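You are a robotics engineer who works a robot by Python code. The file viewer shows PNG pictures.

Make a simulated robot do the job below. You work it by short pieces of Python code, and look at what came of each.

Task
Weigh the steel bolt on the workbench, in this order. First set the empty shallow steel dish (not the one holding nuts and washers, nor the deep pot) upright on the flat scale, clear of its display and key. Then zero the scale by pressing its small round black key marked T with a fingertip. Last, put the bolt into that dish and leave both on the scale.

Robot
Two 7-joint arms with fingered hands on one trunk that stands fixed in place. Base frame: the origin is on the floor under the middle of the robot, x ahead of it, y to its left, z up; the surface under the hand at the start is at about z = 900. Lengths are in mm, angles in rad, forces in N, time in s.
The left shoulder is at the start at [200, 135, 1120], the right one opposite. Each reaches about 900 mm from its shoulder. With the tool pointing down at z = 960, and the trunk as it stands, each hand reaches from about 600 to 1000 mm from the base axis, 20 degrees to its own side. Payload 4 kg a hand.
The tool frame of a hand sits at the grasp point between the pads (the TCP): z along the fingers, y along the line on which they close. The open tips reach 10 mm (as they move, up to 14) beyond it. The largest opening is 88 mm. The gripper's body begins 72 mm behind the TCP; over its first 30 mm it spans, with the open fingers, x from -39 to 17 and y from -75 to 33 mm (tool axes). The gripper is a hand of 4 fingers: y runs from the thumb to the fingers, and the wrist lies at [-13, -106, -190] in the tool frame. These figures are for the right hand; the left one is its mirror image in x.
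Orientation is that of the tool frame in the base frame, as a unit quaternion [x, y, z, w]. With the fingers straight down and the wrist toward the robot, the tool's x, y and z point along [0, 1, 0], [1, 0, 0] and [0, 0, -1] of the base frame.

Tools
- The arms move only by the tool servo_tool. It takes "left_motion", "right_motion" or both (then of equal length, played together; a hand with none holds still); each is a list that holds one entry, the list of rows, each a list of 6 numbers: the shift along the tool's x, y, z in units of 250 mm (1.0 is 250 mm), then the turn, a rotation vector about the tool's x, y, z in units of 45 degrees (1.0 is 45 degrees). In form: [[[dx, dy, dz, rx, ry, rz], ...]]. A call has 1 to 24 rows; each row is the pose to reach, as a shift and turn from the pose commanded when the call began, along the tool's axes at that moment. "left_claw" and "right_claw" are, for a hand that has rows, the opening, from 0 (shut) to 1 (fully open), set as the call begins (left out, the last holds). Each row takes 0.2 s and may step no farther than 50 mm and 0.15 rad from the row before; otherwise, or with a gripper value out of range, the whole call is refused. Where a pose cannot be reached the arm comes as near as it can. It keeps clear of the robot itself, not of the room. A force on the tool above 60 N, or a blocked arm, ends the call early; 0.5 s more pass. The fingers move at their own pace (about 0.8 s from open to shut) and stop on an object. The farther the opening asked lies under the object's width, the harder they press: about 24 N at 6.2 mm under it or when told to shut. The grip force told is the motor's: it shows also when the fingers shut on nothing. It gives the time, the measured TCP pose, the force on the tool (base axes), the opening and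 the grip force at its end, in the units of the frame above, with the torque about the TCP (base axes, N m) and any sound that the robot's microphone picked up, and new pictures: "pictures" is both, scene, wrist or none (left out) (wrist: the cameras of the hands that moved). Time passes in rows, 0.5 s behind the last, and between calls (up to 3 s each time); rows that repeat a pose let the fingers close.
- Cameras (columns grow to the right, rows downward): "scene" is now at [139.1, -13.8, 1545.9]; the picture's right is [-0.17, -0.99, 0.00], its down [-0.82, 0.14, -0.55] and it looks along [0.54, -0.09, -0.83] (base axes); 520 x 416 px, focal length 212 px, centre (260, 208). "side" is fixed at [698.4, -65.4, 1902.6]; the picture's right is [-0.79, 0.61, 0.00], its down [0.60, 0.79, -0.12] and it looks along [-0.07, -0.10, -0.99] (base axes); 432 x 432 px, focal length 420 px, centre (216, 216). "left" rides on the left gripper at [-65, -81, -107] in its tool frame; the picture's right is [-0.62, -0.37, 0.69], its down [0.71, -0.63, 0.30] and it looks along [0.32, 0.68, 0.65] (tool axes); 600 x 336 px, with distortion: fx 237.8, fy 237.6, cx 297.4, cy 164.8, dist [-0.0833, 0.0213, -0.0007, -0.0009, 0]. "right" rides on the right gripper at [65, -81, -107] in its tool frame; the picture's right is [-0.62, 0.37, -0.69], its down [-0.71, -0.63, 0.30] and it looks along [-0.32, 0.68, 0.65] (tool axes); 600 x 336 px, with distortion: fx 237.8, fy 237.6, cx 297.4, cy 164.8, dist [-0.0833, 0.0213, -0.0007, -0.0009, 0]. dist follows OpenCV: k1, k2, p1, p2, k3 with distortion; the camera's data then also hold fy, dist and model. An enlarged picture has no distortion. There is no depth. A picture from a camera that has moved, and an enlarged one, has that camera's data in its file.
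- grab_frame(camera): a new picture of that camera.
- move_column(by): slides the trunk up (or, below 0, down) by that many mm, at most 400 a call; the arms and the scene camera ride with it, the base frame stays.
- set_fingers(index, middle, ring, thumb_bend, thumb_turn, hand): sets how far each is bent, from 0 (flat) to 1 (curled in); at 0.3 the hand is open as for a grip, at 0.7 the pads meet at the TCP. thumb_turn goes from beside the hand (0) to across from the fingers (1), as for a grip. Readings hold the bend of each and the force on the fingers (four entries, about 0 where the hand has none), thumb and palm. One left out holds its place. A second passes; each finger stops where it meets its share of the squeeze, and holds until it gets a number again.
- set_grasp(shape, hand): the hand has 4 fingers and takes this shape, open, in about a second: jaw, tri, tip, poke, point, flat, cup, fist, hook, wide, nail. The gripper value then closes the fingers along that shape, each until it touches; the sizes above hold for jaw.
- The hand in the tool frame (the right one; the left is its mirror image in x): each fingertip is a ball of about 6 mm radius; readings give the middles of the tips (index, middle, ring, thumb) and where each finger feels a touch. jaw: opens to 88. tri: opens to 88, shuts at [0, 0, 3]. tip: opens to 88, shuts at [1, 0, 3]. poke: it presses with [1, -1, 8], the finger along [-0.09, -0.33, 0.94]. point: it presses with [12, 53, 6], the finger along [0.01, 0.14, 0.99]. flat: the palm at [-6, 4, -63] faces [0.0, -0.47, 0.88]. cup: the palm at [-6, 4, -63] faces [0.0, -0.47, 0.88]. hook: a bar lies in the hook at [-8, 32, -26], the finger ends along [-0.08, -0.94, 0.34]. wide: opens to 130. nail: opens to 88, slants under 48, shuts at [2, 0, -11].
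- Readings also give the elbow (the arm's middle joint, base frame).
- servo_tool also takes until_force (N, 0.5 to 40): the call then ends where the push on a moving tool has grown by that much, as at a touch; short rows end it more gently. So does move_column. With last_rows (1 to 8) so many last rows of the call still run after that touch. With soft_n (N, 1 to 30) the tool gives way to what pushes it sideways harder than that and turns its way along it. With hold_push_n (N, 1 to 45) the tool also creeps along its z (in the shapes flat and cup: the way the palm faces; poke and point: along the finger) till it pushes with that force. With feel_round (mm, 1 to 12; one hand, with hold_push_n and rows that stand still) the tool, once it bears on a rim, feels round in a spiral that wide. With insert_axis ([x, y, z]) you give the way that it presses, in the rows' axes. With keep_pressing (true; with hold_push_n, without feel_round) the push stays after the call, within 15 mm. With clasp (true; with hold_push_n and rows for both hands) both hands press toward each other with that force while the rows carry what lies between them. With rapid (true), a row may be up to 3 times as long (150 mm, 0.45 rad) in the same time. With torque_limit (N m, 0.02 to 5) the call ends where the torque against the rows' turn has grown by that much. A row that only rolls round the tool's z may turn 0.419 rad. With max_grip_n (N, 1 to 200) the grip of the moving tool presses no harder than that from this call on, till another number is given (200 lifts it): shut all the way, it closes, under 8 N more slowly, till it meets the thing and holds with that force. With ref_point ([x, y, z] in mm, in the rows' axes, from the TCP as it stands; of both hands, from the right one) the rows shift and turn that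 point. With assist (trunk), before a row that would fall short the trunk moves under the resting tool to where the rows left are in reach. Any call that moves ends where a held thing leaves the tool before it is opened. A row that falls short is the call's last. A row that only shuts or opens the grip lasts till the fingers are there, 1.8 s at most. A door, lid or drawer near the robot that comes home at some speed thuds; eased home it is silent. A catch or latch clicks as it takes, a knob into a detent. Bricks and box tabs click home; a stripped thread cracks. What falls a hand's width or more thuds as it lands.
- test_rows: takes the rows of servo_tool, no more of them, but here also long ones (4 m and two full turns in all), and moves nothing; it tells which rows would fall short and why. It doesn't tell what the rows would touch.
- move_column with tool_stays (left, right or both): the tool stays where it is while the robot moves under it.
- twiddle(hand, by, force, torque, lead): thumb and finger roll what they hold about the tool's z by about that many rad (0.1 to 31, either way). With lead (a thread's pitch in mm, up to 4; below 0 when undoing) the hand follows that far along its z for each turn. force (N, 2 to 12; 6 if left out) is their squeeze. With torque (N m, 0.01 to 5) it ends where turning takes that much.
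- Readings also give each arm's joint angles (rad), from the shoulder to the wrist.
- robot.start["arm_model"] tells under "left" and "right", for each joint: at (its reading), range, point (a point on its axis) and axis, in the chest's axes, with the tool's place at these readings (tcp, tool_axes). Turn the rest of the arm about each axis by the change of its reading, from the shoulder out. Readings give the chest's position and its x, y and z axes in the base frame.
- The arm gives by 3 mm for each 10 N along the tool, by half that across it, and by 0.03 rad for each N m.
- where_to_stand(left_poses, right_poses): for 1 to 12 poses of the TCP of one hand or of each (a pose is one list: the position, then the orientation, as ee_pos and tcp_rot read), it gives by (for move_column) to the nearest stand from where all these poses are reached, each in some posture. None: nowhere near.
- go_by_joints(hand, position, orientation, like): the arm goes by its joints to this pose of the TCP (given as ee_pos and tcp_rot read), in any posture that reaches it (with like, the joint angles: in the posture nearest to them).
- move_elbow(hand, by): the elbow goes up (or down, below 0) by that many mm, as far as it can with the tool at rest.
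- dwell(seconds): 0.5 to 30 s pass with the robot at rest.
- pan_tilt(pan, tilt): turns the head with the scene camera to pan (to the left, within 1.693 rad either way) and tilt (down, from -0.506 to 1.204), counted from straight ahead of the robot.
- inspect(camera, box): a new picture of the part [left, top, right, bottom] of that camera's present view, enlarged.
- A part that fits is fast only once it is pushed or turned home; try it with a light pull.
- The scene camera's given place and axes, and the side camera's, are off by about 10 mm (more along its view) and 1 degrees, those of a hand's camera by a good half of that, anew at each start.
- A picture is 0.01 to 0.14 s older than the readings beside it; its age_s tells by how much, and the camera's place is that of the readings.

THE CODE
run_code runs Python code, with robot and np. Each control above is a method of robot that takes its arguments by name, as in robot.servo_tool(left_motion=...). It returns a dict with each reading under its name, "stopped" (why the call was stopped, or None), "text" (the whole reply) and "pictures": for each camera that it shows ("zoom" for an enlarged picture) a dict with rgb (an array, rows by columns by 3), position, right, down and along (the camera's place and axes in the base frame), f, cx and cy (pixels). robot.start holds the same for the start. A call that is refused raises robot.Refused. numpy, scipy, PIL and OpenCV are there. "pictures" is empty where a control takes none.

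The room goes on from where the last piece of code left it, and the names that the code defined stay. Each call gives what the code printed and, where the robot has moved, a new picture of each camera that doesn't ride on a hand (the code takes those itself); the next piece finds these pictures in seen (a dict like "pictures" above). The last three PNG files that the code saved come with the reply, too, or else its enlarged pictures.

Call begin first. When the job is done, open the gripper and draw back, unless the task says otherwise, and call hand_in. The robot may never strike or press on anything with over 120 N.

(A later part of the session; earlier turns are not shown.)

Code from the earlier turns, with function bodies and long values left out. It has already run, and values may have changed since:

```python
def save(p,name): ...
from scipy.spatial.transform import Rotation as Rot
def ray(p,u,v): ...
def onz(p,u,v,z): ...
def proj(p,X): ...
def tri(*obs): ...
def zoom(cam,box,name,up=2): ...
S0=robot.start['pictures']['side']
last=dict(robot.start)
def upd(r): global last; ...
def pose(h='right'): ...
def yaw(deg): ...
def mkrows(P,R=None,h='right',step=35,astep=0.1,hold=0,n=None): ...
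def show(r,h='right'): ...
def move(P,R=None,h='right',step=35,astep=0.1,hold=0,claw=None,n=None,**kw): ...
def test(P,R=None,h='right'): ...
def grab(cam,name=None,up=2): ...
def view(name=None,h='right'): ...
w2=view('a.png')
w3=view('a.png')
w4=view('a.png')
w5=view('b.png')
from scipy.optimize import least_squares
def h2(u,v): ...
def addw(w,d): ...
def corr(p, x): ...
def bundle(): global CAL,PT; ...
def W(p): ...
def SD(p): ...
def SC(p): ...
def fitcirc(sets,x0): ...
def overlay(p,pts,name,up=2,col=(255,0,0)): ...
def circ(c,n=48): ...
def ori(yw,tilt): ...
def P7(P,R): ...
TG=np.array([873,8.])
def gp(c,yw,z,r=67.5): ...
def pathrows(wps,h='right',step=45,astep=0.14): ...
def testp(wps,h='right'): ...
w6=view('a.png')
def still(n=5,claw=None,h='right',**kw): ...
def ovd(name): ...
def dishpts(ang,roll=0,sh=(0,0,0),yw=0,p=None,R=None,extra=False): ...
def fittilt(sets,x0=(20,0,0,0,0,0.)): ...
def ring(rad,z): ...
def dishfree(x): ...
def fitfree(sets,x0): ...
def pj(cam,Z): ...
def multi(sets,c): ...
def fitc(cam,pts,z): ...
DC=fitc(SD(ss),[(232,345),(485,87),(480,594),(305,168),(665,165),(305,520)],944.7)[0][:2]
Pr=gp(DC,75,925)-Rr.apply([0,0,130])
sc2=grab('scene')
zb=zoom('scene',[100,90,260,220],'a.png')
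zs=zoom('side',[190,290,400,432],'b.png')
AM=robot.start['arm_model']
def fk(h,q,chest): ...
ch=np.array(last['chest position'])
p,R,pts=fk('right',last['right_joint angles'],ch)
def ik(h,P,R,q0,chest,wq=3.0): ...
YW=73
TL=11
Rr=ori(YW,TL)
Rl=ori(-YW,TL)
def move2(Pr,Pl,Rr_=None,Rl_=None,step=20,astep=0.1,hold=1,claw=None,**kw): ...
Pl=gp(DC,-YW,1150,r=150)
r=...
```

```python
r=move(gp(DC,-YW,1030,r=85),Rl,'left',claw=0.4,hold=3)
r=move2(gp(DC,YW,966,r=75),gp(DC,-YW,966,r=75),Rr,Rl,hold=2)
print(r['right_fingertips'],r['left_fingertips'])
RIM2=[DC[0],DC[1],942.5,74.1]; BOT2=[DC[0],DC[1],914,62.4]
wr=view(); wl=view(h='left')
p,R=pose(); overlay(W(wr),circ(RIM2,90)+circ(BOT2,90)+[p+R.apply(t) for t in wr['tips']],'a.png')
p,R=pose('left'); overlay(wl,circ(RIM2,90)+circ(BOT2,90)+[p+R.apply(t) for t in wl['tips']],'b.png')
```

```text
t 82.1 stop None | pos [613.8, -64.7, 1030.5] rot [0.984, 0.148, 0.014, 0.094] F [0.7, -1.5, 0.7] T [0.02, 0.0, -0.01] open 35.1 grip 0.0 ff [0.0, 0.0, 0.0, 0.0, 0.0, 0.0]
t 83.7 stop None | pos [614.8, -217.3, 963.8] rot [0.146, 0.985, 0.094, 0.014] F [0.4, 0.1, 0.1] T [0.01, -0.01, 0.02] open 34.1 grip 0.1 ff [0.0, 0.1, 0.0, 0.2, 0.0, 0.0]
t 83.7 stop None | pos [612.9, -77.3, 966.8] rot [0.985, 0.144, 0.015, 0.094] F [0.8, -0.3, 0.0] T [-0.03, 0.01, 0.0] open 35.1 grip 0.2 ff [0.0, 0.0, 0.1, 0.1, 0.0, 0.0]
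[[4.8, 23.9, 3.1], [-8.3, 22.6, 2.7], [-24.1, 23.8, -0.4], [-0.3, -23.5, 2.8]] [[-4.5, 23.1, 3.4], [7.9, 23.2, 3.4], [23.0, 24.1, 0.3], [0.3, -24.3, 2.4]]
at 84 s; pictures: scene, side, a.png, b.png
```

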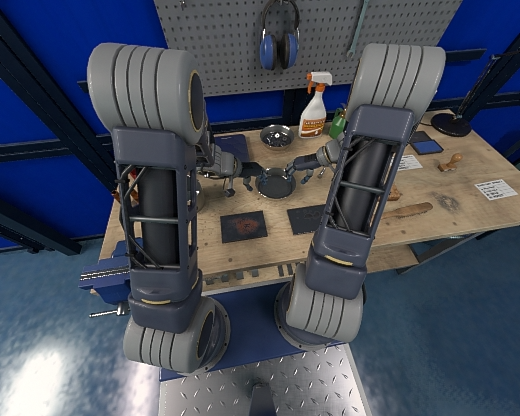

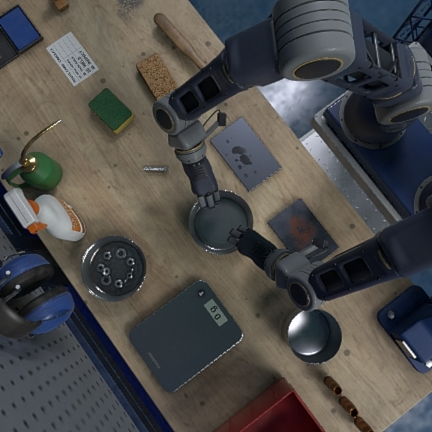

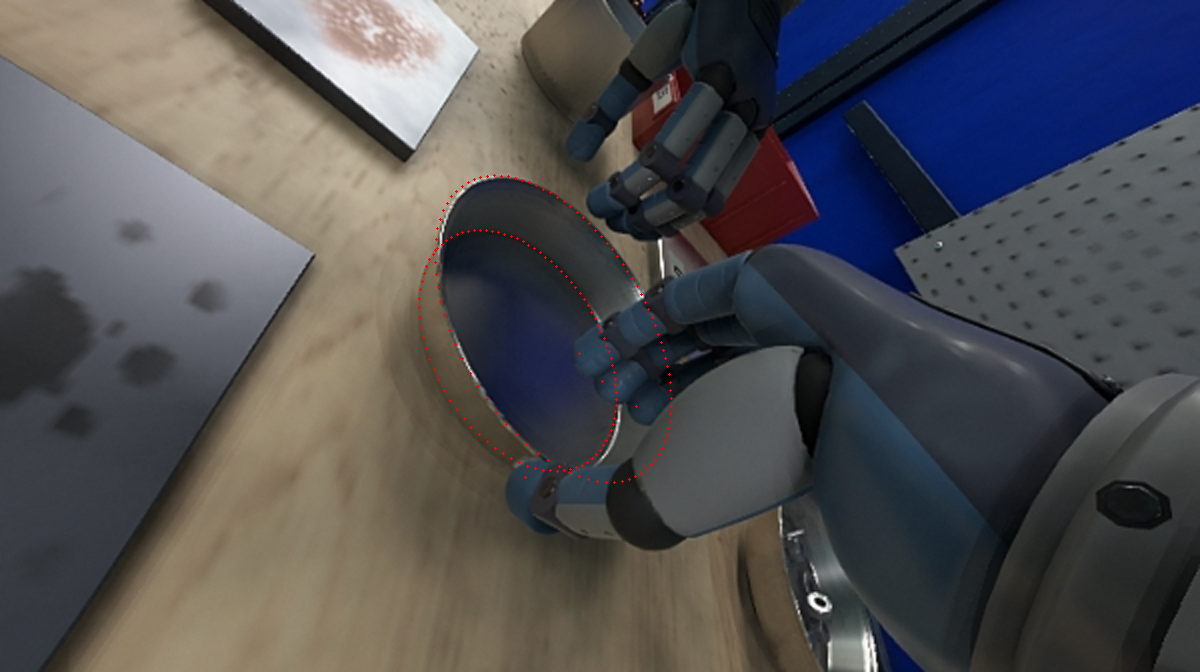

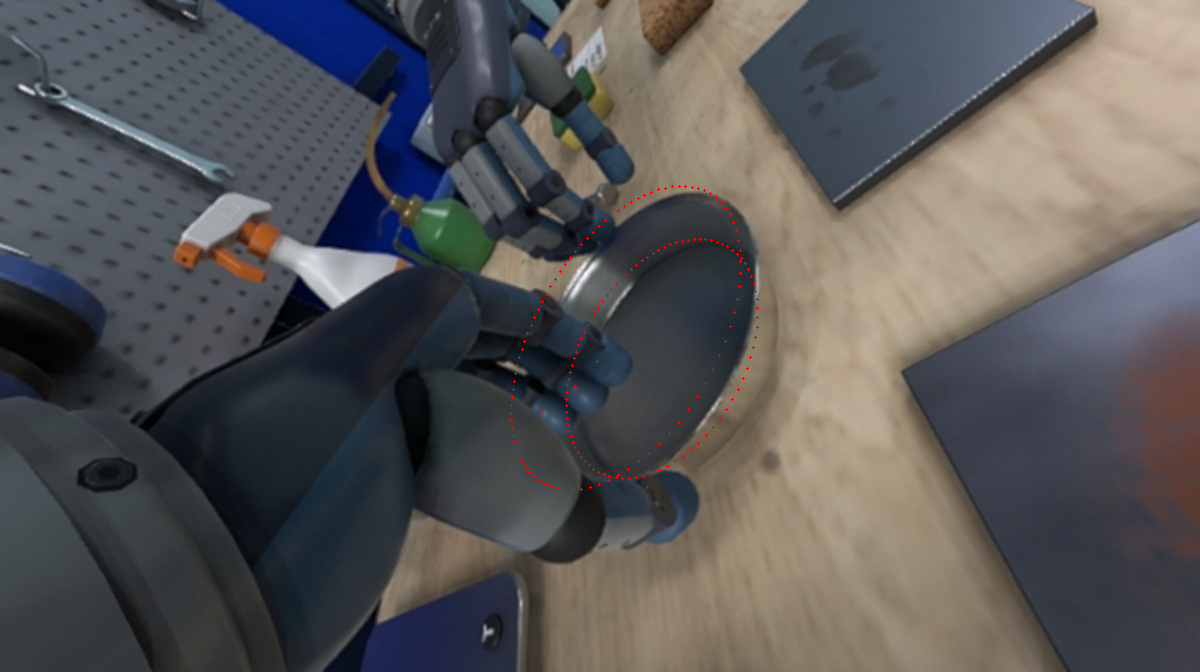

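```python
r=move2(gp(DC,YW,926,r=67),gp(DC,-YW,926,r=67),Rr,Rl,step=4,hold=2,until_force=3)
print(gp(DC,YW,926,r=67),gp(DC,-YW,926,r=67))
def still2(n=5,claw=None,**kw):
    a=dict(right_motion=[[[0.]*6]*n],left_motion=[[[0.]*6]*n])
    if claw is not None: a['right_claw']=claw; a['left_claw']=claw
    r=upd(robot.servo_tool(**a,**kw)); show(r,'right'); show(r,'left'); return r
if r['stopped'] is None:
    r=still2(5,claw=0.17)
    r=still2(12,claw=0.0,max_grip_n=10)
    print(r['right_fingertips'],r['left_fingertips'],r['right_mean force'],r['left_mean force'])
wr=view(); wl=view(h='left')
p,R=pose(); overlay(W(wr),circ(RIM2,90)+circ(BOT2,90)+[p+R.apply(t) for t in wr['tips']],'a.png')
p,R=pose('left'); overlay(wl,[p+R.apply(t) for t in wl['tips']],'b.png')
```

```text
t 87.0 stop None | pos [620.0, -212.0, 926.8] rot [0.146, 0.985, 0.094, 0.015] F [-0.6, 0.4, 0.1] T [-0.02, 0.0, -0.02] open 34.1 grip 0.1 ff [0.0, 0.0, 0.1, 0.0, 0.0, 0.0]
t 87.0 stop None | pos [617.8, -86.8, 925.6] rot [0.984, 0.149, 0.013, 0.097] F [1.3, -0.5, -0.6] T [-0.05, 0.02, 0.0] open 35.1 grip 0.1 ff [0.1, 0.1, 0.0, 0.1, 0.1, 0.1]
[ 617.22 -211.85  926.  ] [617.22 -83.71 926.  ]
t 89.0 stop None | pos [620.0, -212.0, 926.8] rot [0.146, 0.985, 0.094, 0.015] F [1.0, -0.4, -0.1] T [-0.01, 0.03, -0.03] open 15.9 grip 0.0 ff [0.0, 0.1, 0.0, 0.0, 0.1, 0.0]
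t 89.0 stop None | pos [617.8, -86.8, 925.7] rot [0.984, 0.149, 0.013, 0.097] F [-0.3, 0.3, 0.2] T [-0.01, -0.02, -0.01] open 15.1 grip 0.1 ff [0.1, 0.0, 0.0, 0.0, 0.0, 0.0]
t 92.0 stop None | pos [619.9, -212.3, 926.6] rot [0.146, 0.985, 0.094, 0.015] F [0.8, -1.5, -0.1] T [-0.01, -0.02, 0.02] open 0.0 grip 7.7 ff [2.7, 0.6, 1.4, 0.1, 6.5, 0.0]
   > left_touch: [[-5.1, 0.9, 4.6], [8.2, 2.8, 4.3], [25.1, 6.2, 1.5], [-0.3, -1.2, 3.6]]
   > right_touch: [[4.5, 0.4, 3.8], [-9.2, -0.6, 3.2], [-25.1, 4.7, 1.2], [0.2, -3.0, 2.0]]
t 92.0 stop None | pos [617.7, -86.8, 925.8] rot [0.984, 0.148, 0.014, 0.099] F [-0.8, 0.5, 0.2] T [0.0, 0.0, -0.03] open 0.2 grip 10.2 ff [3.9, 4.7, 1.4, 0.0, 10.3, 0.0]
   > left_touch: [[-5.1, 0.9, 4.6], [8.2, 2.8, 4.3], [25.1, 6.2, 1.5], [-0.3, -1.2, 3.6]]
   > right_touch: [[4.5, 0.4, 3.8], [-9.2, -0.6, 3.2], [-25.1, 4.7, 1.2], [0.2, -3.0, 2.0]]
[[3.7, 3.7, 2.8], [-9.2, 4.1, 3.3], [-22.4, 8.7, -0.1], [-0.1, -7.4, 2.6]] [[-5.0, 4.6, 3.4], [9.1, 7.1, 3.5], [22.3, 9.8, -0.2], [-0.3, -5.8, 3.2]] [-0.38, -0.7, 0.17] [-0.44, -0.08, 0.66]
at 92 s; pictures: scene, side, a.png, b.png
```

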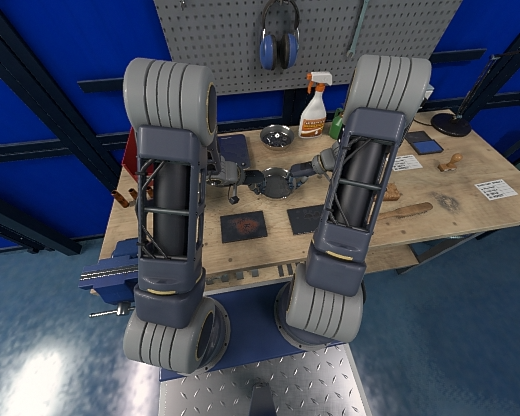

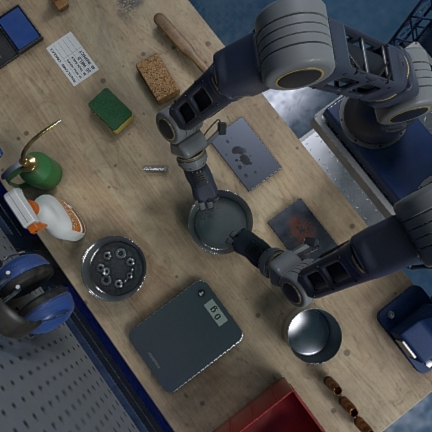

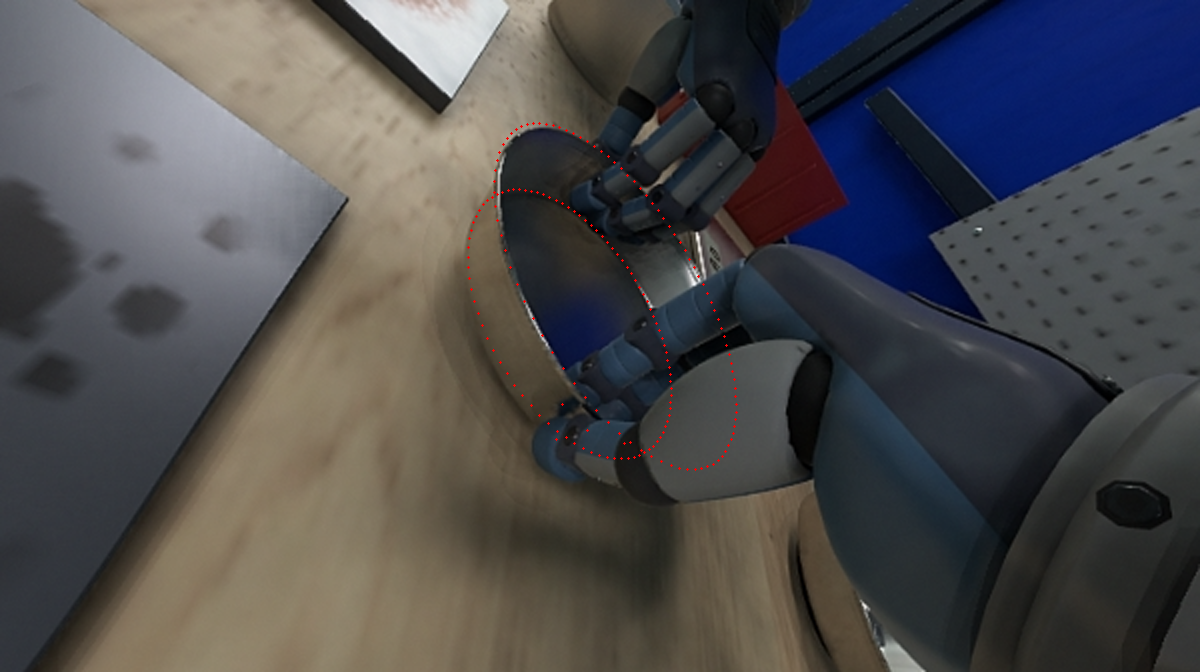

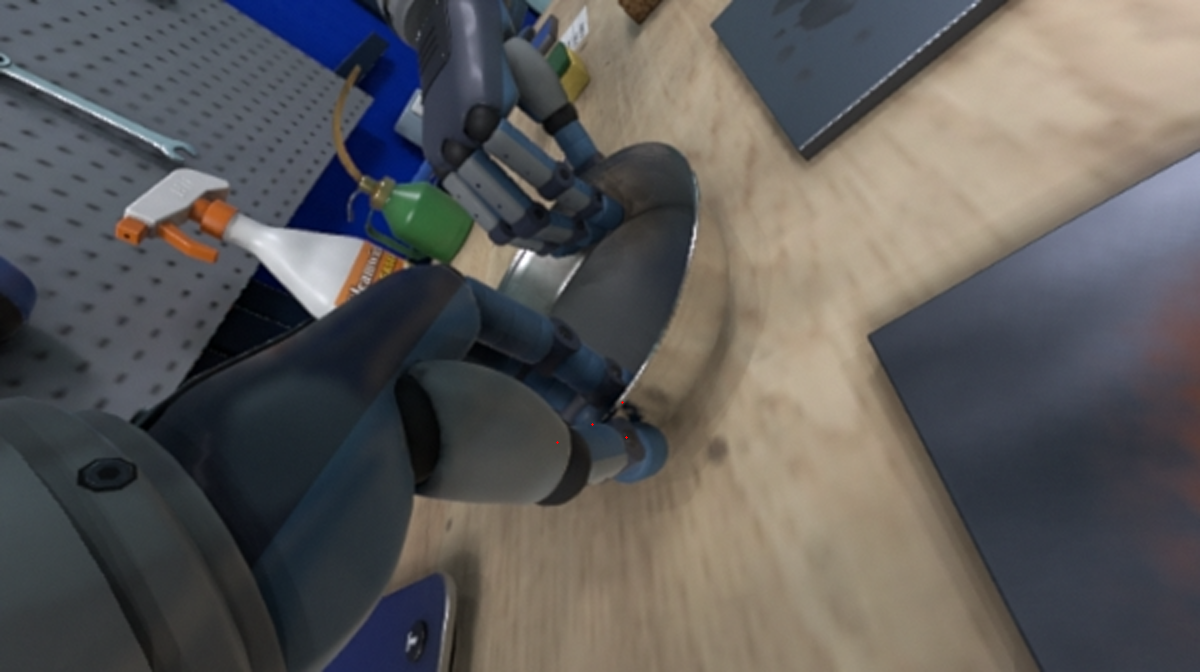

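```python
def rel2(d,step=5,hold=1,**kw):
    d=np.array(d,float); n=int(np.ceil(np.linalg.norm(d)/step))
    a={}
    for h in ('right','left'):
        p,R=pose(h); v=R.inv().apply(d)/250
        rows=[list(map(float,np.r_[v*i/n,0,0,0])) for i in range(1,n+1)]; a[h+'_motion']=[rows+[rows[-1]]*hold]
    r=upd(robot.servo_tool(**a,**kw)); show(r,'right'); show(r,'left'); print(r['right_fingertips'],r['left_fingertips'],r.get('right_mean force'),r.get('left_mean force')); return r
r=still2(4,max_grip_n=12)
pg2,Rg2=pose()
RIMt=Rg2.inv().apply(np.array(circ(RIM2,90))-pg2); BOTt=Rg2.inv().apply(np.array(circ(BOT2,90))-pg2)
r=rel2([0,0,15],step=3,hold=5)
w=ovd('a.png')
r=still2(12); print(r['right_fingertips'],r['left_fingertips'],r.get('right_mean force'),r.get('left_mean force'))
w=ovd('b.png')
```

```text
t 93.0 stop None | pos [620.0, -212.3, 926.6] rot [0.145, 0.985, 0.094, 0.014] F [0.6, -1.6, -0.3] T [-0.02, -0.06, 0.02] open 0.9 grip 8.4 ff [3.5, 1.2, 1.8, 0.1, 8.3, 0.0]
   > left_touch: [[-4.6, 1.1, 2.9], [8.9, 2.7, 5.1], [24.3, 6.6, 1.2], [-1.4, -2.2, 1.9]]
   > right_touch: [[5.1, 0.3, 3.2], [-9.5, -0.2, 2.1], [-24.4, 5.3, 1.0], [-0.1, -3.2, 1.3]]
t 93.0 stop None | pos [617.9, -86.7, 925.6] rot [0.984, 0.148, 0.014, 0.098] F [0.2, 1.0, 0.2] T [0.02, -0.02, -0.08] open 0.2 grip 12.2 ff [5.2, 5.0, 1.5, 0.0, 12.2, 0.0]
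   > left_touch: [[-4.6, 1.1, 2.9], [8.9, 2.7, 5.1], [24.3, 6.6, 1.2], [-1.4, -2.2, 1.9]]
   > right_touch: [[5.1, 0.3, 3.2], [-9.5, -0.2, 2.1], [-24.4, 5.3, 1.0], [-0.1, -3.2, 1.3]]
t 95.1 stop None | pos [618.5, -211.6, 940.8] rot [0.146, 0.985, 0.094, 0.014] F [0.2, -1.6, -0.9] T [0.0, 0.0, 0.0] open 1.3 grip 11.8 ff [5.8, 1.4, 1.0, 0.1, 10.6, 0.0]
   > left_touch: [[-5.9, 1.0, 2.5], [10.0, 2.0, 4.4], [23.3, 3.5, -0.8], [-1.4, -1.4, 2.5]]
   > right_touch: [[4.9, 0.5, 2.8], [-8.5, 0.0, 2.4], [-24.9, 3.9, -0.2], [-0.1, -3.0, 2.2]]
t 95.1 stop None | pos [618.4, -85.6, 939.9] rot [0.984, 0.148, 0.013, 0.098] F [-0.3, 2.3, -1.5] T [0.0, 0.04, -0.03] open 0.2 grip 11.4 ff [5.4, 4.4, 0.4, 0.1, 12.7, 0.1]
   > left_touch: [[-5.9, 1.0, 2.5], [10.0, 2.0, 4.4], [23.3, 3.5, -0.8], [-1.4, -1.4, 2.5]]
   > right_touch: [[4.9, 0.5, 2.8], [-8.5, 0.0, 2.4], [-24.9, 3.9, -0.2], [-0.1, -3.0, 2.2]]
[[5.7, 4.4, 2.8], [-8.3, 3.1, 2.2], [-23.2, 7.9, -0.2], [1.0, -7.1, 2.0]] [[-5.5, 5.0, 2.7], [9.4, 6.3, 3.7], [23.5, 9.3, -0.9], [-0.1, -6.2, 2.9]] [0.01, -2.28, -1.61] [-0.03, 2.52, -1.48]
t 97.6 stop None | pos [618.5, -211.6, 940.8] rot [0.146, 0.985, 0.094, 0.014] F [0.6, -2.8, -1.6] T [0.04, 0.03, 0.0] open 1.3 grip 11.7 ff [5.7, 1.4, 1.0, 0.0, 10.6, 0.1]
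   > left_touch: [[-5.7, 1.1, 3.0], [9.3, 2.3, 4.1], [24.0, 4.0, 0.5], [-0.2, -1.9, 1.6]]
   > right_touch: [[5.0, 1.7, 2.6], [-7.4, 0.0, 2.3], [-25.0, 3.7, 0.1], [0.1, -3.3, 1.9]]
t 97.6 stop None | pos [618.5, -85.6, 939.9] rot [0.984, 0.148, 0.013, 0.098] F [0.6, 2.0, -1.5] T [0.0, 0.01, 0.0] open 0.2 grip 11.7 ff [5.5, 4.3, 0.4, 0.0, 12.7, 0.0]
   > left_touch: [[-5.7, 1.1, 3.0], [9.3, 2.3, 4.1], [24.0, 4.0, 0.5], [-0.2, -1.9, 1.6]]
   > right_touch: [[5.0, 1.7, 2.6], [-7.4, 0.0, 2.3], [-25.0, 3.7, 0.1], [0.1, -3.3, 1.9]]
[[5.7, 4.4, 2.8], [-8.3, 3.1, 2.2], [-23.2, 7.9, -0.2], [1.0, -7.1, 2.0]] [[-5.5, 5.0, 2.7], [9.4, 6.3, 3.7], [23.5, 9.3, -0.9], [-0.1, -6.2, 2.9]] [0.22, -2.32, -1.56] [-0.26, 2.19, -1.56]
at 98 s; pictures: scene, side, a.png, b.png
```

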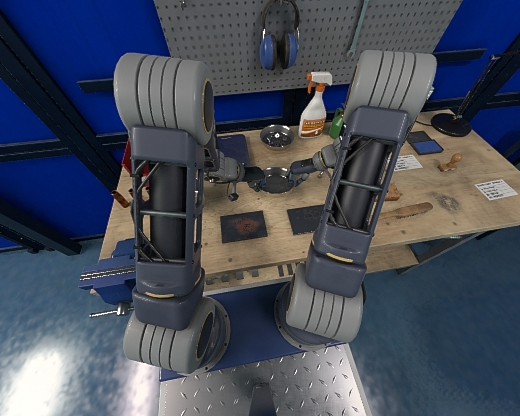

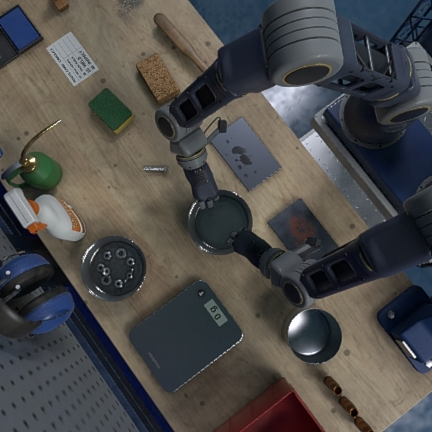

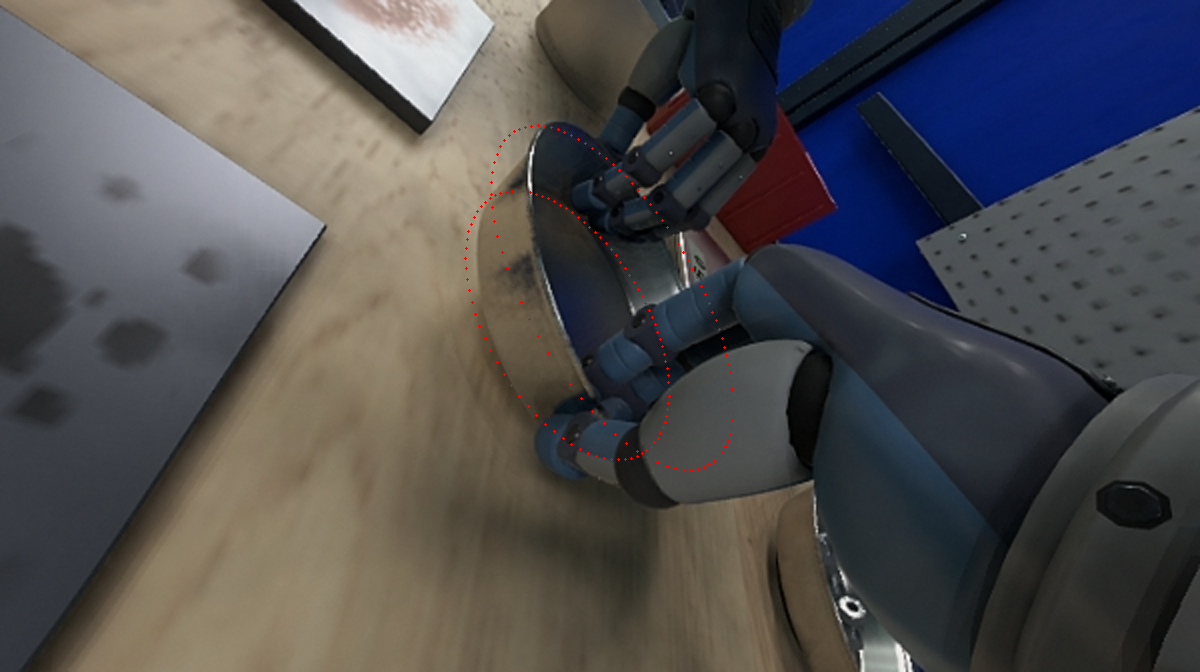

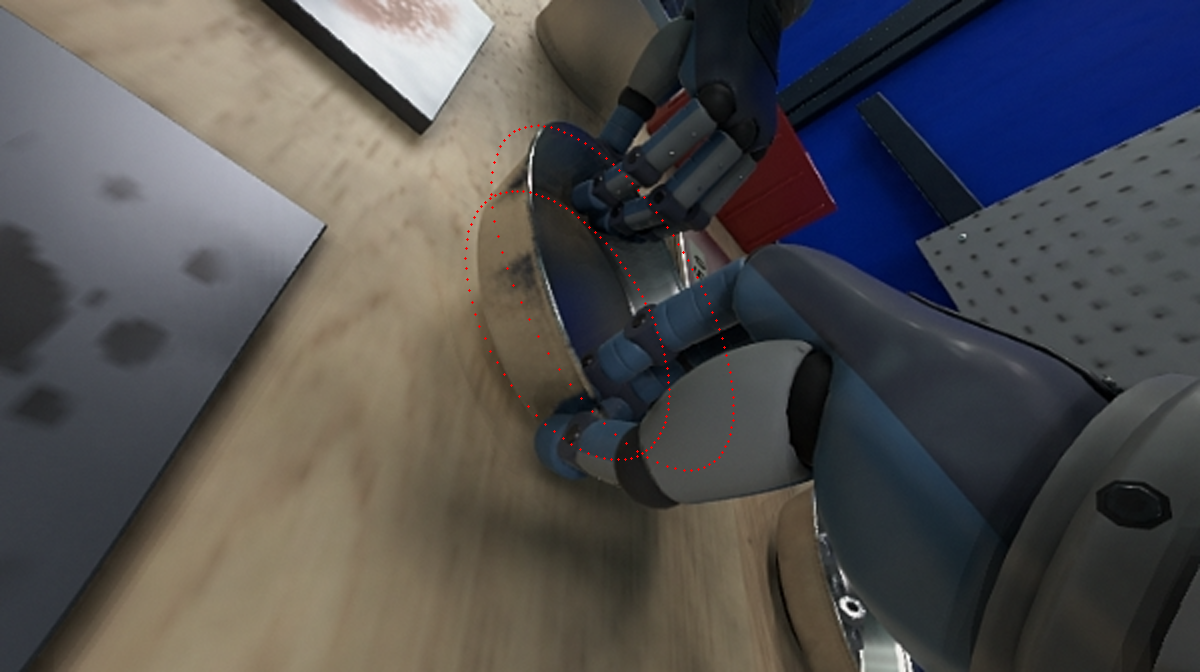

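```python
ss=zoom('side',[int(q0[0]-50),int(q0[1]-50),int(q0[0]+50),int(q0[1]+50)],'a.png') if (q0:=proj(SD(S0),[637,-148,945])) is not None else None
sets=[(W(w),[h2(*q) for q in [(560,122),(528,180),(540,265),(580,380),(683,260),(595,138)]],0,0.7),(W(w),[h2(*q) for q in [(477,250),(490,335),(535,415),(630,300),(595,228)]],1,1.5)]
xd,f=multi(sets,DC); print(xd[:3],np.degrees(xd[3:]),f)
C=dishfree(xd)
for c in C: print(c[c[:,2].argmin()],c[:,2].max())
overlay(SD(ss),list(C[0][::4])+list(C[1][::4]),'a.png',up=1)
overlay(W(w),list(C[0][::4])+list(C[1][::4])+list(C[2][::4]),'b.png')
```

```text
[ 632.39 -157.62  919.87] [0.44 8.13] [ 0.04 -0.25 -0.92  0.71  0.99 -0.8   1.53  1.01 -1.52 -1.56  0.95]
[ 711.51 -161.78  950.46] 971.4479577223135
[ 695.91 -160.95  923.91] 941.5783387345494
[ 679.84 -160.11  913.08] 926.6701770750997
at 98 s; pictures: a.png, b.png
```

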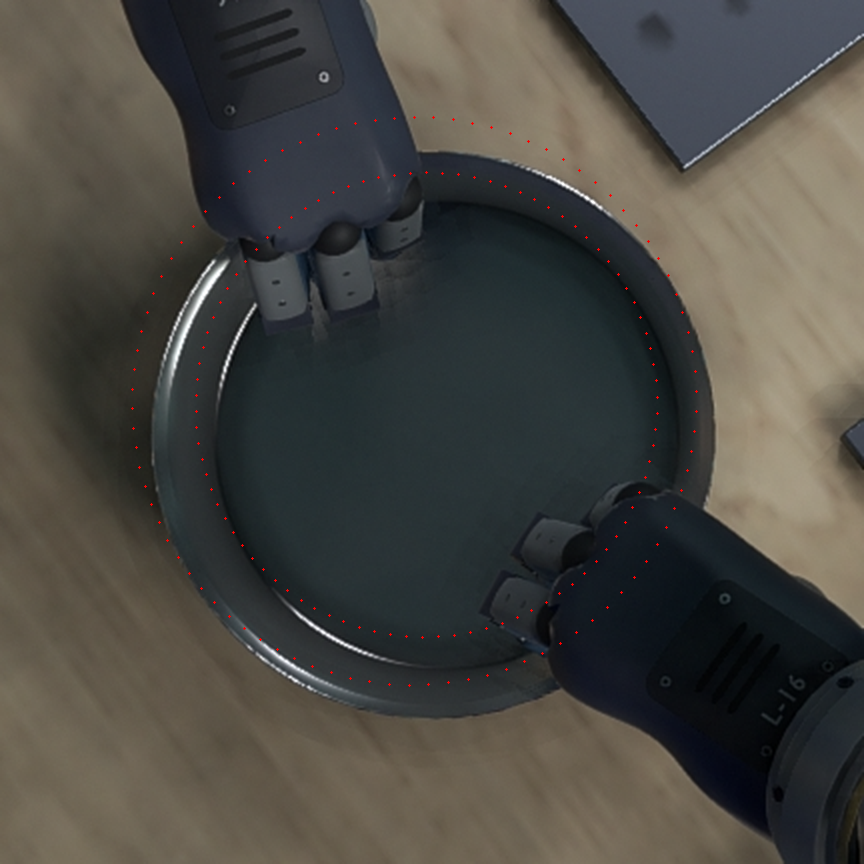

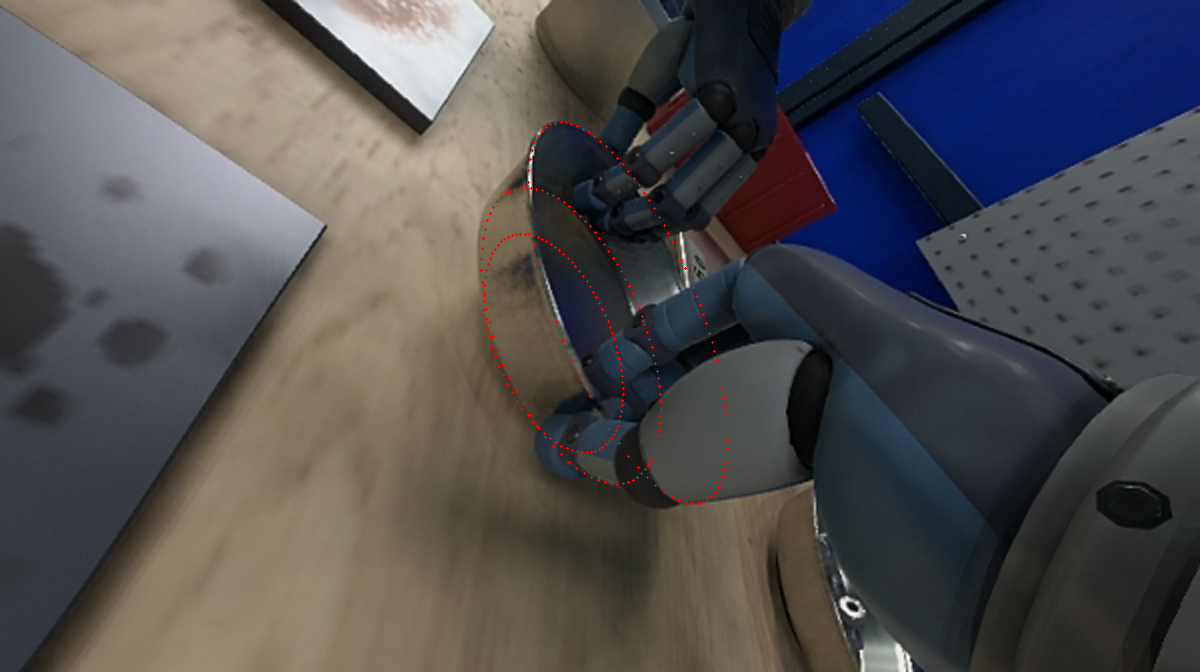

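```python
sets2=sets+[(SD(ss),[(152,435),(215,262),(440,152),(600,203),(715,430),(435,717),(260,655)],0,2.5),(SD(ss),[(216,420),(470,202),(680,430),(430,667),(290,605)],1,2.5)]
xd,f=multi(sets2,DC); print(xd[:3],np.degrees(xd[3:]),f)
C=dishfree(xd)
for c in C: print(c[c[:,2].argmin()],c[:,2].max())
p,R=pose(); RIMt=R.inv().apply(C[0][::4]-p); BOTt=R.inv().apply(C[1][::4]-p); FOOTt=R.inv().apply(C[2][::4]-p); CENt=R.inv().apply(xd[:3]-p)
r=rel2([0,0,12],step=3,hold=8)
w=ovd('b.png')
```

```text
[ 632.89 -147.71  915.47] [1.47 8.91] [-2.2  -1.48 -1.8   0.93  3.35 -1.77  1.49  2.02  0.74 -0.94  0.28  0.06 -1.61 -0.74  0.75  0.87  0.43 -0.59  0.56  1.61  1.79 -0.08 -0.44]
[ 711.6  -160.21  944.83] 968.0819952210129
[ 695.77 -157.67  918.52] 938.0991380619873
[ 679.71 -155.12  907.94] 923.0005774998216
t 100.1 stop None | pos [619.8, -211.7, 953.5] rot [0.146, 0.985, 0.094, 0.015] F [0.6, -4.1, -1.4] T [0.01, 0.02, 0.02] open 1.3 grip 12.3 ff [5.7, 1.4, 1.1, 0.0, 11.1, 0.0]
   > left_touch: [[-6.6, 0.9, 3.1], [8.6, 1.5, 3.7], [24.4, 3.4, 0.2], [-1.1, -2.1, 2.5]]
   > right_touch: [[4.7, 1.4, 2.9], [-7.9, -0.7, 2.2], [-25.1, 4.0, -0.1], [0.2, -2.9, 1.2]]
t 100.1 stop None | pos [617.6, -83.7, 952.0] rot [0.984, 0.148, 0.014, 0.098] F [-0.1, 3.8, -1.7] T [-0.01, 0.01, -0.06] open 0.2 grip 12.0 ff [4.9, 3.9, 0.3, 0.0, 12.4, 0.0]
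   > left_touch: [[-6.6, 0.9, 3.1], [8.6, 1.5, 3.7], [24.4, 3.4, 0.2], [-1.1, -2.1, 2.5]]
   > right_touch: [[4.7, 1.4, 2.9], [-7.9, -0.7, 2.2], [-25.1, 4.0, -0.1], [0.2, -2.9, 1.2]]
[[5.7, 4.4, 2.8], [-8.3, 3.1, 2.2], [-23.2, 7.9, -0.2], [0.7, -7.3, 2.2]] [[-5.3, 4.9, 3.2], [9.4, 6.3, 3.7], [22.7, 7.6, -1.3], [-0.1, -6.2, 2.9]] [0.16, -3.34, -1.38] [-0.17, 3.37, -1.41]
at 100 s; pictures: scene, side, b.png
```

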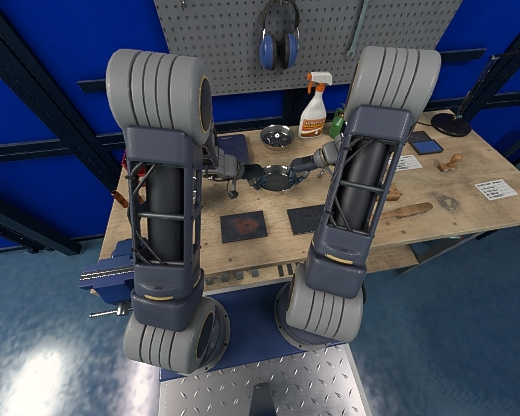

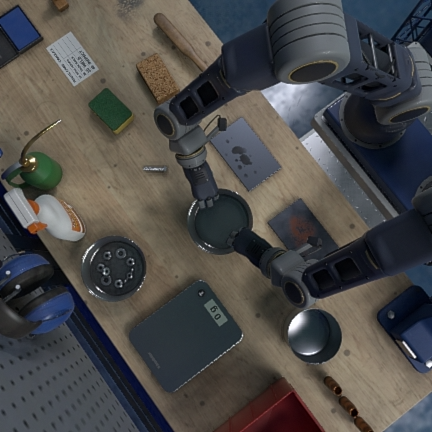

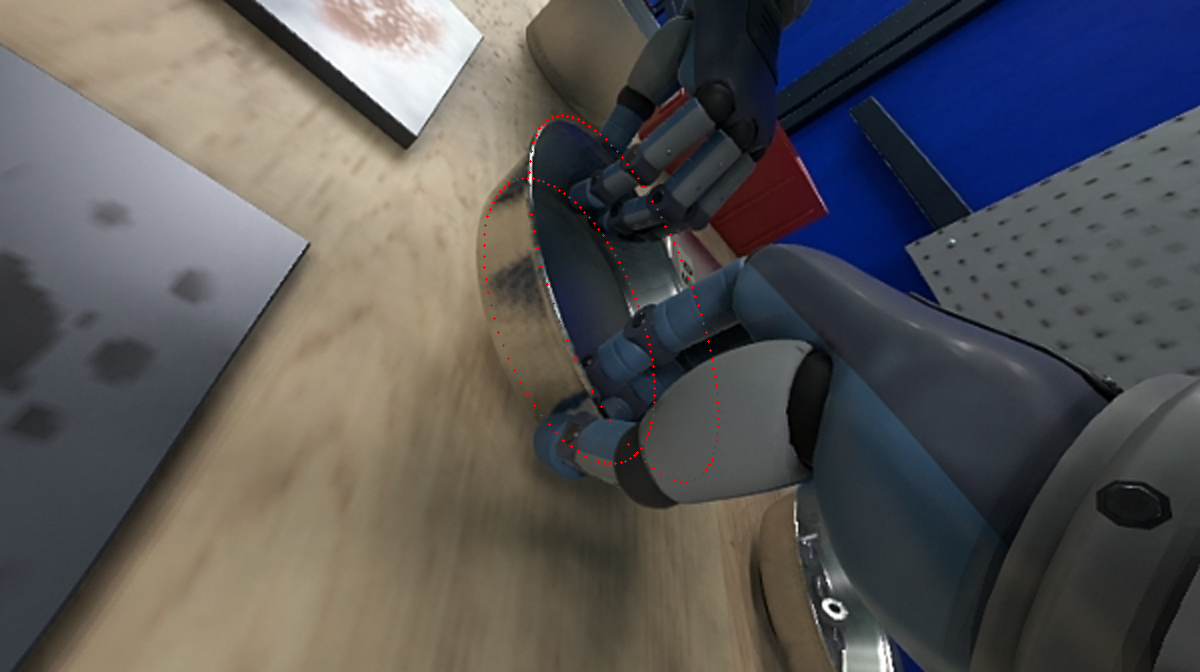

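```python
def rig2(d,w=(0,0,0),c=None,n=8,hold=1,dry=False,**kw):
    d=np.array(d,float); w=np.radians(np.array(w,float))
    if c is None: c=(pose('right')[0]+pose('left')[0])/2
    a={}
    for h in ('right','left'):
        p,R=pose(h); rows=[]
        for i in range(1,n+1):
            s=i/n; s=0.5*s+0.5*(3*s*s-2*s**3)
            Q=Rot.from_rotvec(w*s); P=c+Q.apply(p-c)+d*s
            rows.append(list(map(float,np.r_[R.inv().apply(P-p)/250,(R.inv()*Q*R).as_rotvec()/(np.pi/4)])))
        a[h+'_motion']=[rows+[rows[-1]]*hold]
    if dry: print(robot.test_rows(**a)['text']); return
    r=upd(robot.servo_tool(**a,**kw))
    for h in ('right','left'): print(h,r['stopped'],r[h+'_ee_pos'],r[h+'_wrist_force'],r.get(h+'_mean force'),r[h+'_finger forces'],r[h+'_fingertips'],r[h+'_joint angles'])
    if 'short' in r['text'] or 'ound' in r['text']: print([l for l in r['text'].split('\n') if 'short' in l or 'ound' in l])
    return r
rig2([0,0,15],[0,-9,0],dry=True)
rig2([232,155,15],[0,-9,0],n=20,dry=True)
r=rig2([0,0,15],[0,-9,0],n=8,hold=3)
if r['stopped'] is None: r=rig2([80,70,0],n=14,hold=3)
w=ovd('b.png')
p,R=pose(); print(p+R.apply(CENt),(p+R.apply(FOOTt))[:,2].min(),(p+R.apply(FOOTt))[:,2].max())
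```

```text
every row is in reach
left fingertips at the last pose, as now bent (base frame): [[614.0, -93.0, 965.0], [629.0, -90.0, 967.0], [642.0, -87.0, 974.0], [617.0, -81.0, 963.0]]
right fingertips at the last pose, as now bent (base frame): [[616.0, -206.0, 966.0], [629.0, -210.0, 969.0], [642.0, -211.0, 975.0], [617.0, -218.0, 965.0]]
every row is in reach
left fingertips at the last pose, as now bent (base frame): [[846.0, 62.0, 965.0], [861.0, 65.0, 967.0], [874.0, 68.0, 974.0], [849.0, 74.0, 963.0]]
right fingertips at the last pose, as now bent (base frame): [[848.0, -52.0, 967.0], [861.0, -56.0, 970.0], [875.0, -57.0, 976.0], [849.0, -63.0, 966.0]]
right None [619.3, -212.2, 967.6] [-0.4, -2.6, -1.8] [0.05, -3.2, -1.27] [5.6, 1.1, 0.9, 0.0, 10.8, 0.0] [[5.7, 4.4, 2.8], [-8.3, 3.1, 2.2], [-23.0, 6.5, -1.1], [0.7, -7.3, 2.2]] [0.496, 0.593, -0.049, 2.035, 1.134, 1.063, -2.752]
left None [619.0, -86.0, 968.1] [-0.2, 3.3, -0.9] [-0.07, 2.55, -1.42] [5.2, 3.4, 0.2, 0.1, 11.8, 0.1] [[-5.5, 4.1, 2.3], [9.3, 5.8, 2.6], [22.7, 7.6, -1.3], [-0.1, -6.2, 2.9]] [-0.375, 0.52, -0.182, 2.218, 1.861, 0.794, -2.786]
right None [698.4, -141.7, 969.5] [0.4, -1.8, -0.9] [-0.14, -2.93, -0.95] [6.3, 1.6, 0.6, 0.0, 10.9, 0.0] [[5.7, 4.4, 2.8], [-8.3, 3.1, 2.2], [-23.0, 6.5, -1.1], [0.7, -5.5, 1.8]] [0.318, 0.665, 0.005, 1.871, 1.216, 0.967, -2.583]
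left None [698.1, -14.3, 968.6] [0.2, 2.8, -1.0] [-0.24, 2.52, -1.76] [4.8, 3.8, 0.3, 0.0, 11.6, 0.0] [[-5.5, 4.1, 2.3], [9.3, 5.8, 2.6], [22.7, 7.6, -1.3], [-0.1, -6.2, 2.9]] [-0.216, 0.644, -0.248, 1.957, 1.587, 0.918, -2.597]
[716.92 -77.89 946.77] 945.5407302090186 948.0005741176603
at 106 s; pictures: scene, side, b.png
```

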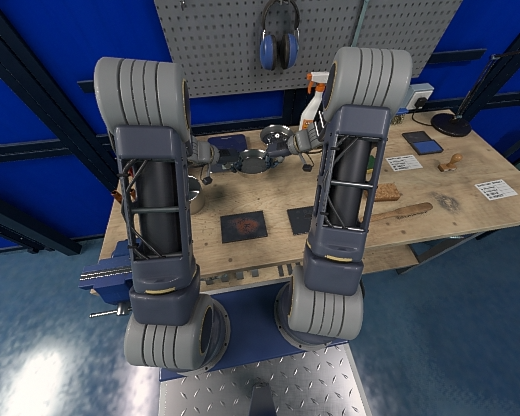

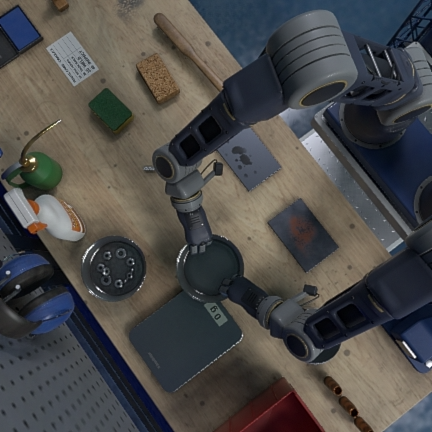

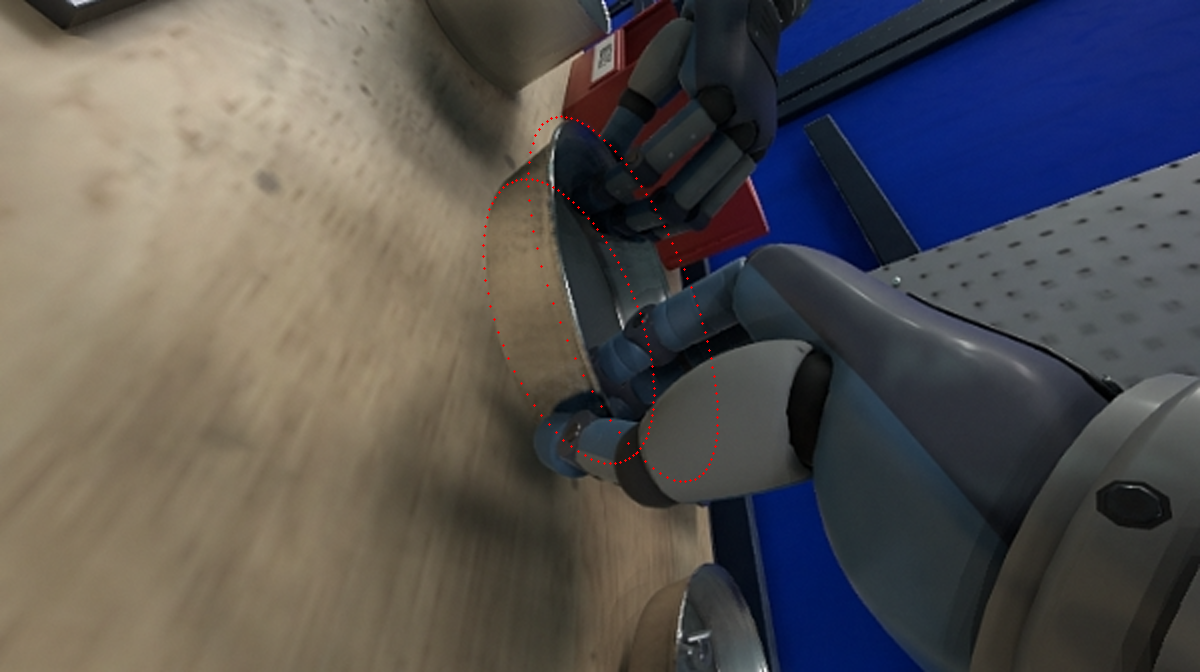

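```python
q0=proj(SD(S0),[717,-78,985]); ss=zoom('side',[int(q0[0]-50),int(q0[1]-50),int(q0[0]+50),int(q0[1]+50)],'a.png')
sets=[(W(w),[h2(*q) for q in [(570,121),(552,180),(563,270),(595,385),(668,285)]],0,0.7),(W(w),[h2(*q) for q in [(484,250),(497,335),(535,410),(614,300)]],1,1.5)]
p,R=pose(); pl,_=pose('left'); mid=(p+pl)/2
def pitched(a):
    Q=Rot.from_euler('y',a,degrees=True); c=mid+[0,0,-3]; p,R=pose()
    return [c+Q.apply(p+R.apply(Z)-c) for Z in (RIMt,BOTt,FOOTt)]
for a in (4,6,8,10,12):
    C=pitched(a); U=pj(W(w),C[0]); Uf=np.concatenate([U+(np.roll(U,1,0)-U)*s for s in np.linspace(0,1,10)])
    print(a,[round(float(np.linalg.norm(Uf-q,axis=1).min()),1) for q in sets[0][1]],C[2][:,2].min())
C=pitched(8); overlay(W(w),list(C[0])+list(C[1]),'b.png'); overlay(SD(ss),list(C[0])+list(C[1]),'a.png',up=1)
```

```text
4 [2.6, 5.0, 4.1, 0.3, 6.2] 942.1752576232262
6 [2.3, 1.6, 1.2, 1.0, 4.2] 939.9939074279537
8 [0.8, 2.0, 1.8, 2.3, 2.1] 937.8035280917782
10 [1.5, 5.5, 4.7, 3.5, 0.2] 935.6298711497658
12 [4.3, 9.0, 7.7, 4.9, 1.8] 933.490202210465
at 106 s; pictures: b.png, a.png
```

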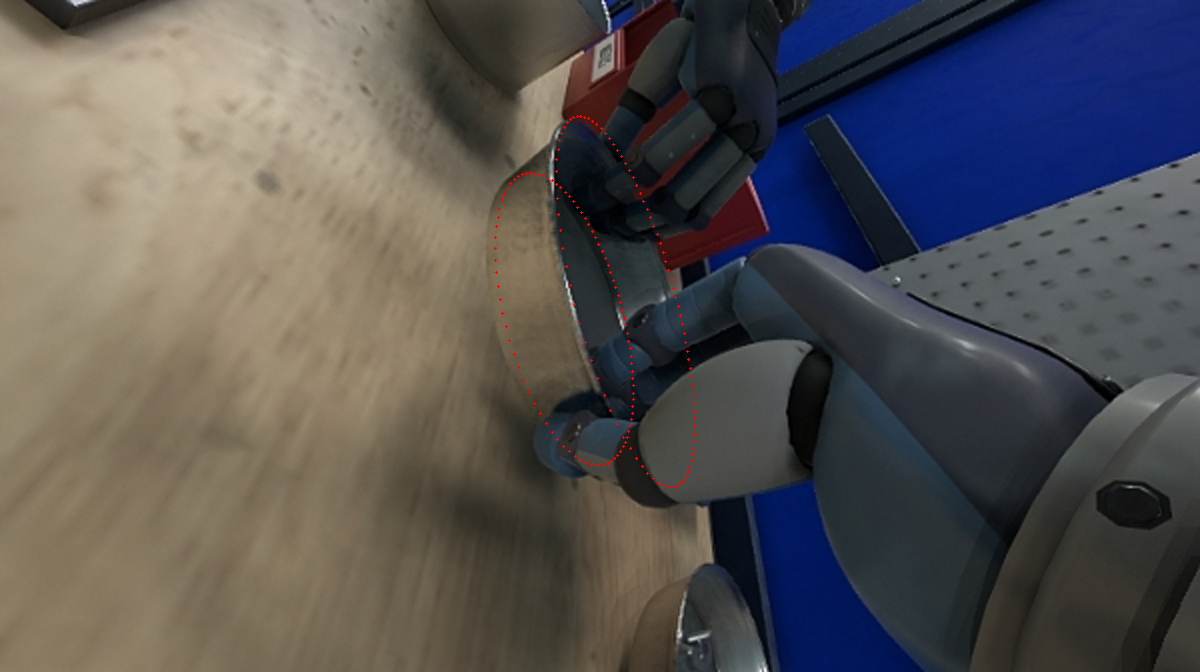

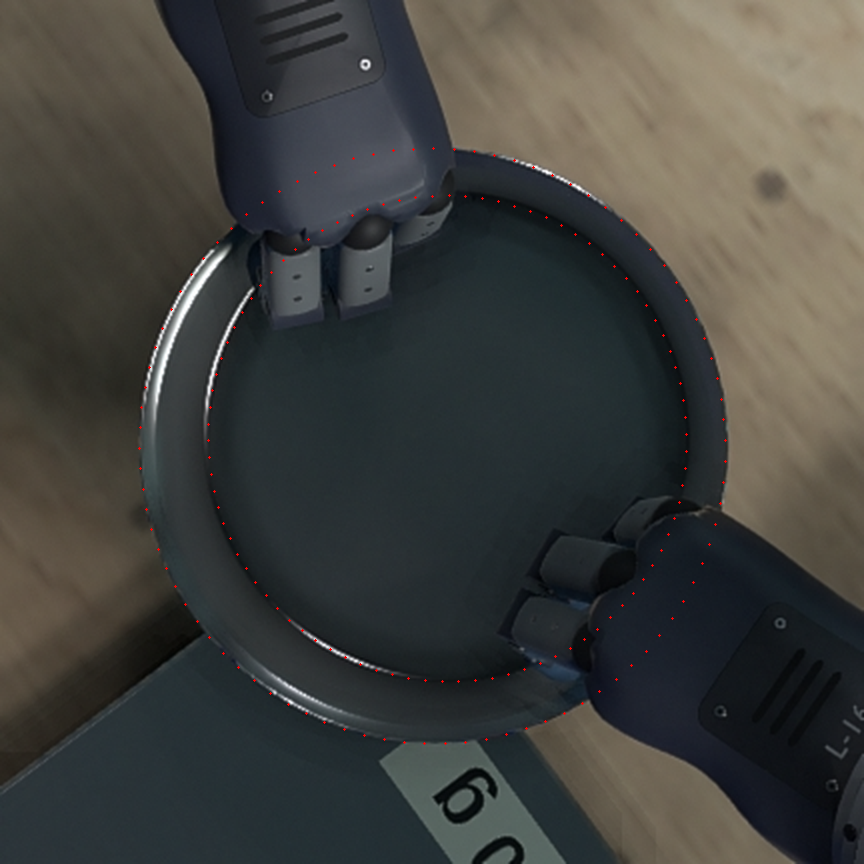

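```python
r=still2(4,claw=0.0,max_grip_n=16); print(r['right_fingertips'],r['left_fingertips'])
p,R=pose(); RIMt,BOTt,FOOTt=[R.inv().apply(c-p) for c in pitched(7)]; CENt=FOOTt.mean(0)
cen=p+R.apply(CENt); print(cen)
r=rig2([70,86,6],n=14,hold=2)
w=ovd('a.png')
```

```text
t 106.8 stop None | pos [698.4, -141.8, 969.6] rot [0.14, 0.98, 0.106, 0.094] F [0.3, -3.5, -0.8] T [-0.01, 0.03, -0.02] open 0.1 grip 15.4 ff [8.7, 2.4, 0.7, 0.0, 14.4, 0.1]
   > left_touch: [[-5.7, 1.1, 3.0], [9.3, 1.8, 4.5], [23.6, 2.3, 0.2], [0.1, -2.6, 2.9]]
   > right_touch: [[6.4, 1.2, 4.0], [-8.7, -1.5, 1.4], [-23.9, 2.2, -0.6], [0.3, -2.3, 2.1]]
t 106.8 stop None | pos [698.1, -14.2, 968.6] rot [0.98, 0.14, 0.089, 0.11] F [-0.9, 2.4, -0.8] T [-0.01, 0.0, -0.02] open 0.2 grip 15.9 ff [7.4, 4.2, 0.9, 0.0, 15.5, 0.0]
   > left_touch: [[-5.7, 1.1, 3.0], [9.3, 1.8, 4.5], [23.6, 2.3, 0.2], [0.1, -2.6, 2.9]]
   > right_touch: [[6.4, 1.2, 4.0], [-8.7, -1.5, 1.4], [-23.9, 2.2, -0.6], [0.3, -2.3, 2.1]]
[[5.7, 3.2, 2.9], [-8.3, 3.1, 2.2], [-23.0, 6.5, -1.1], [0.7, -5.5, 1.8]] [[-5.5, 4.1, 2.3], [7.9, 5.5, 3.8], [22.7, 7.6, -1.3], [0.2, -5.3, 2.9]]
[714.51 -77.95 944.88]
right None [768.5, -54.6, 973.9] [0.7, -3.1, -1.5] [0.51, -2.68, -1.28] [8.9, 2.2, 0.6, 0.0, 14.5, 0.0] [[5.7, 3.2, 2.9], [-8.3, 3.1, 2.2], [-23.0, 6.5, -1.1], [0.7, -5.5, 1.8]] [0.154, 0.754, 0.058, 1.658, 1.227, 0.862, -2.374]
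left None [768.5, 71.3, 973.1] [-0.6, 3.1, -0.9] [-0.3, 3.22, -1.57] [6.9, 4.0, 1.2, 0.0, 15.2, 0.0] [[-5.5, 4.1, 2.3], [7.9, 5.5, 3.8], [23.5, 6.8, -1.2], [0.2, -5.3, 2.9]] [-0.061, 0.784, -0.3, 1.646, 1.401, 1.082, -2.436]
at 110 s; pictures: scene, side, a.png
```

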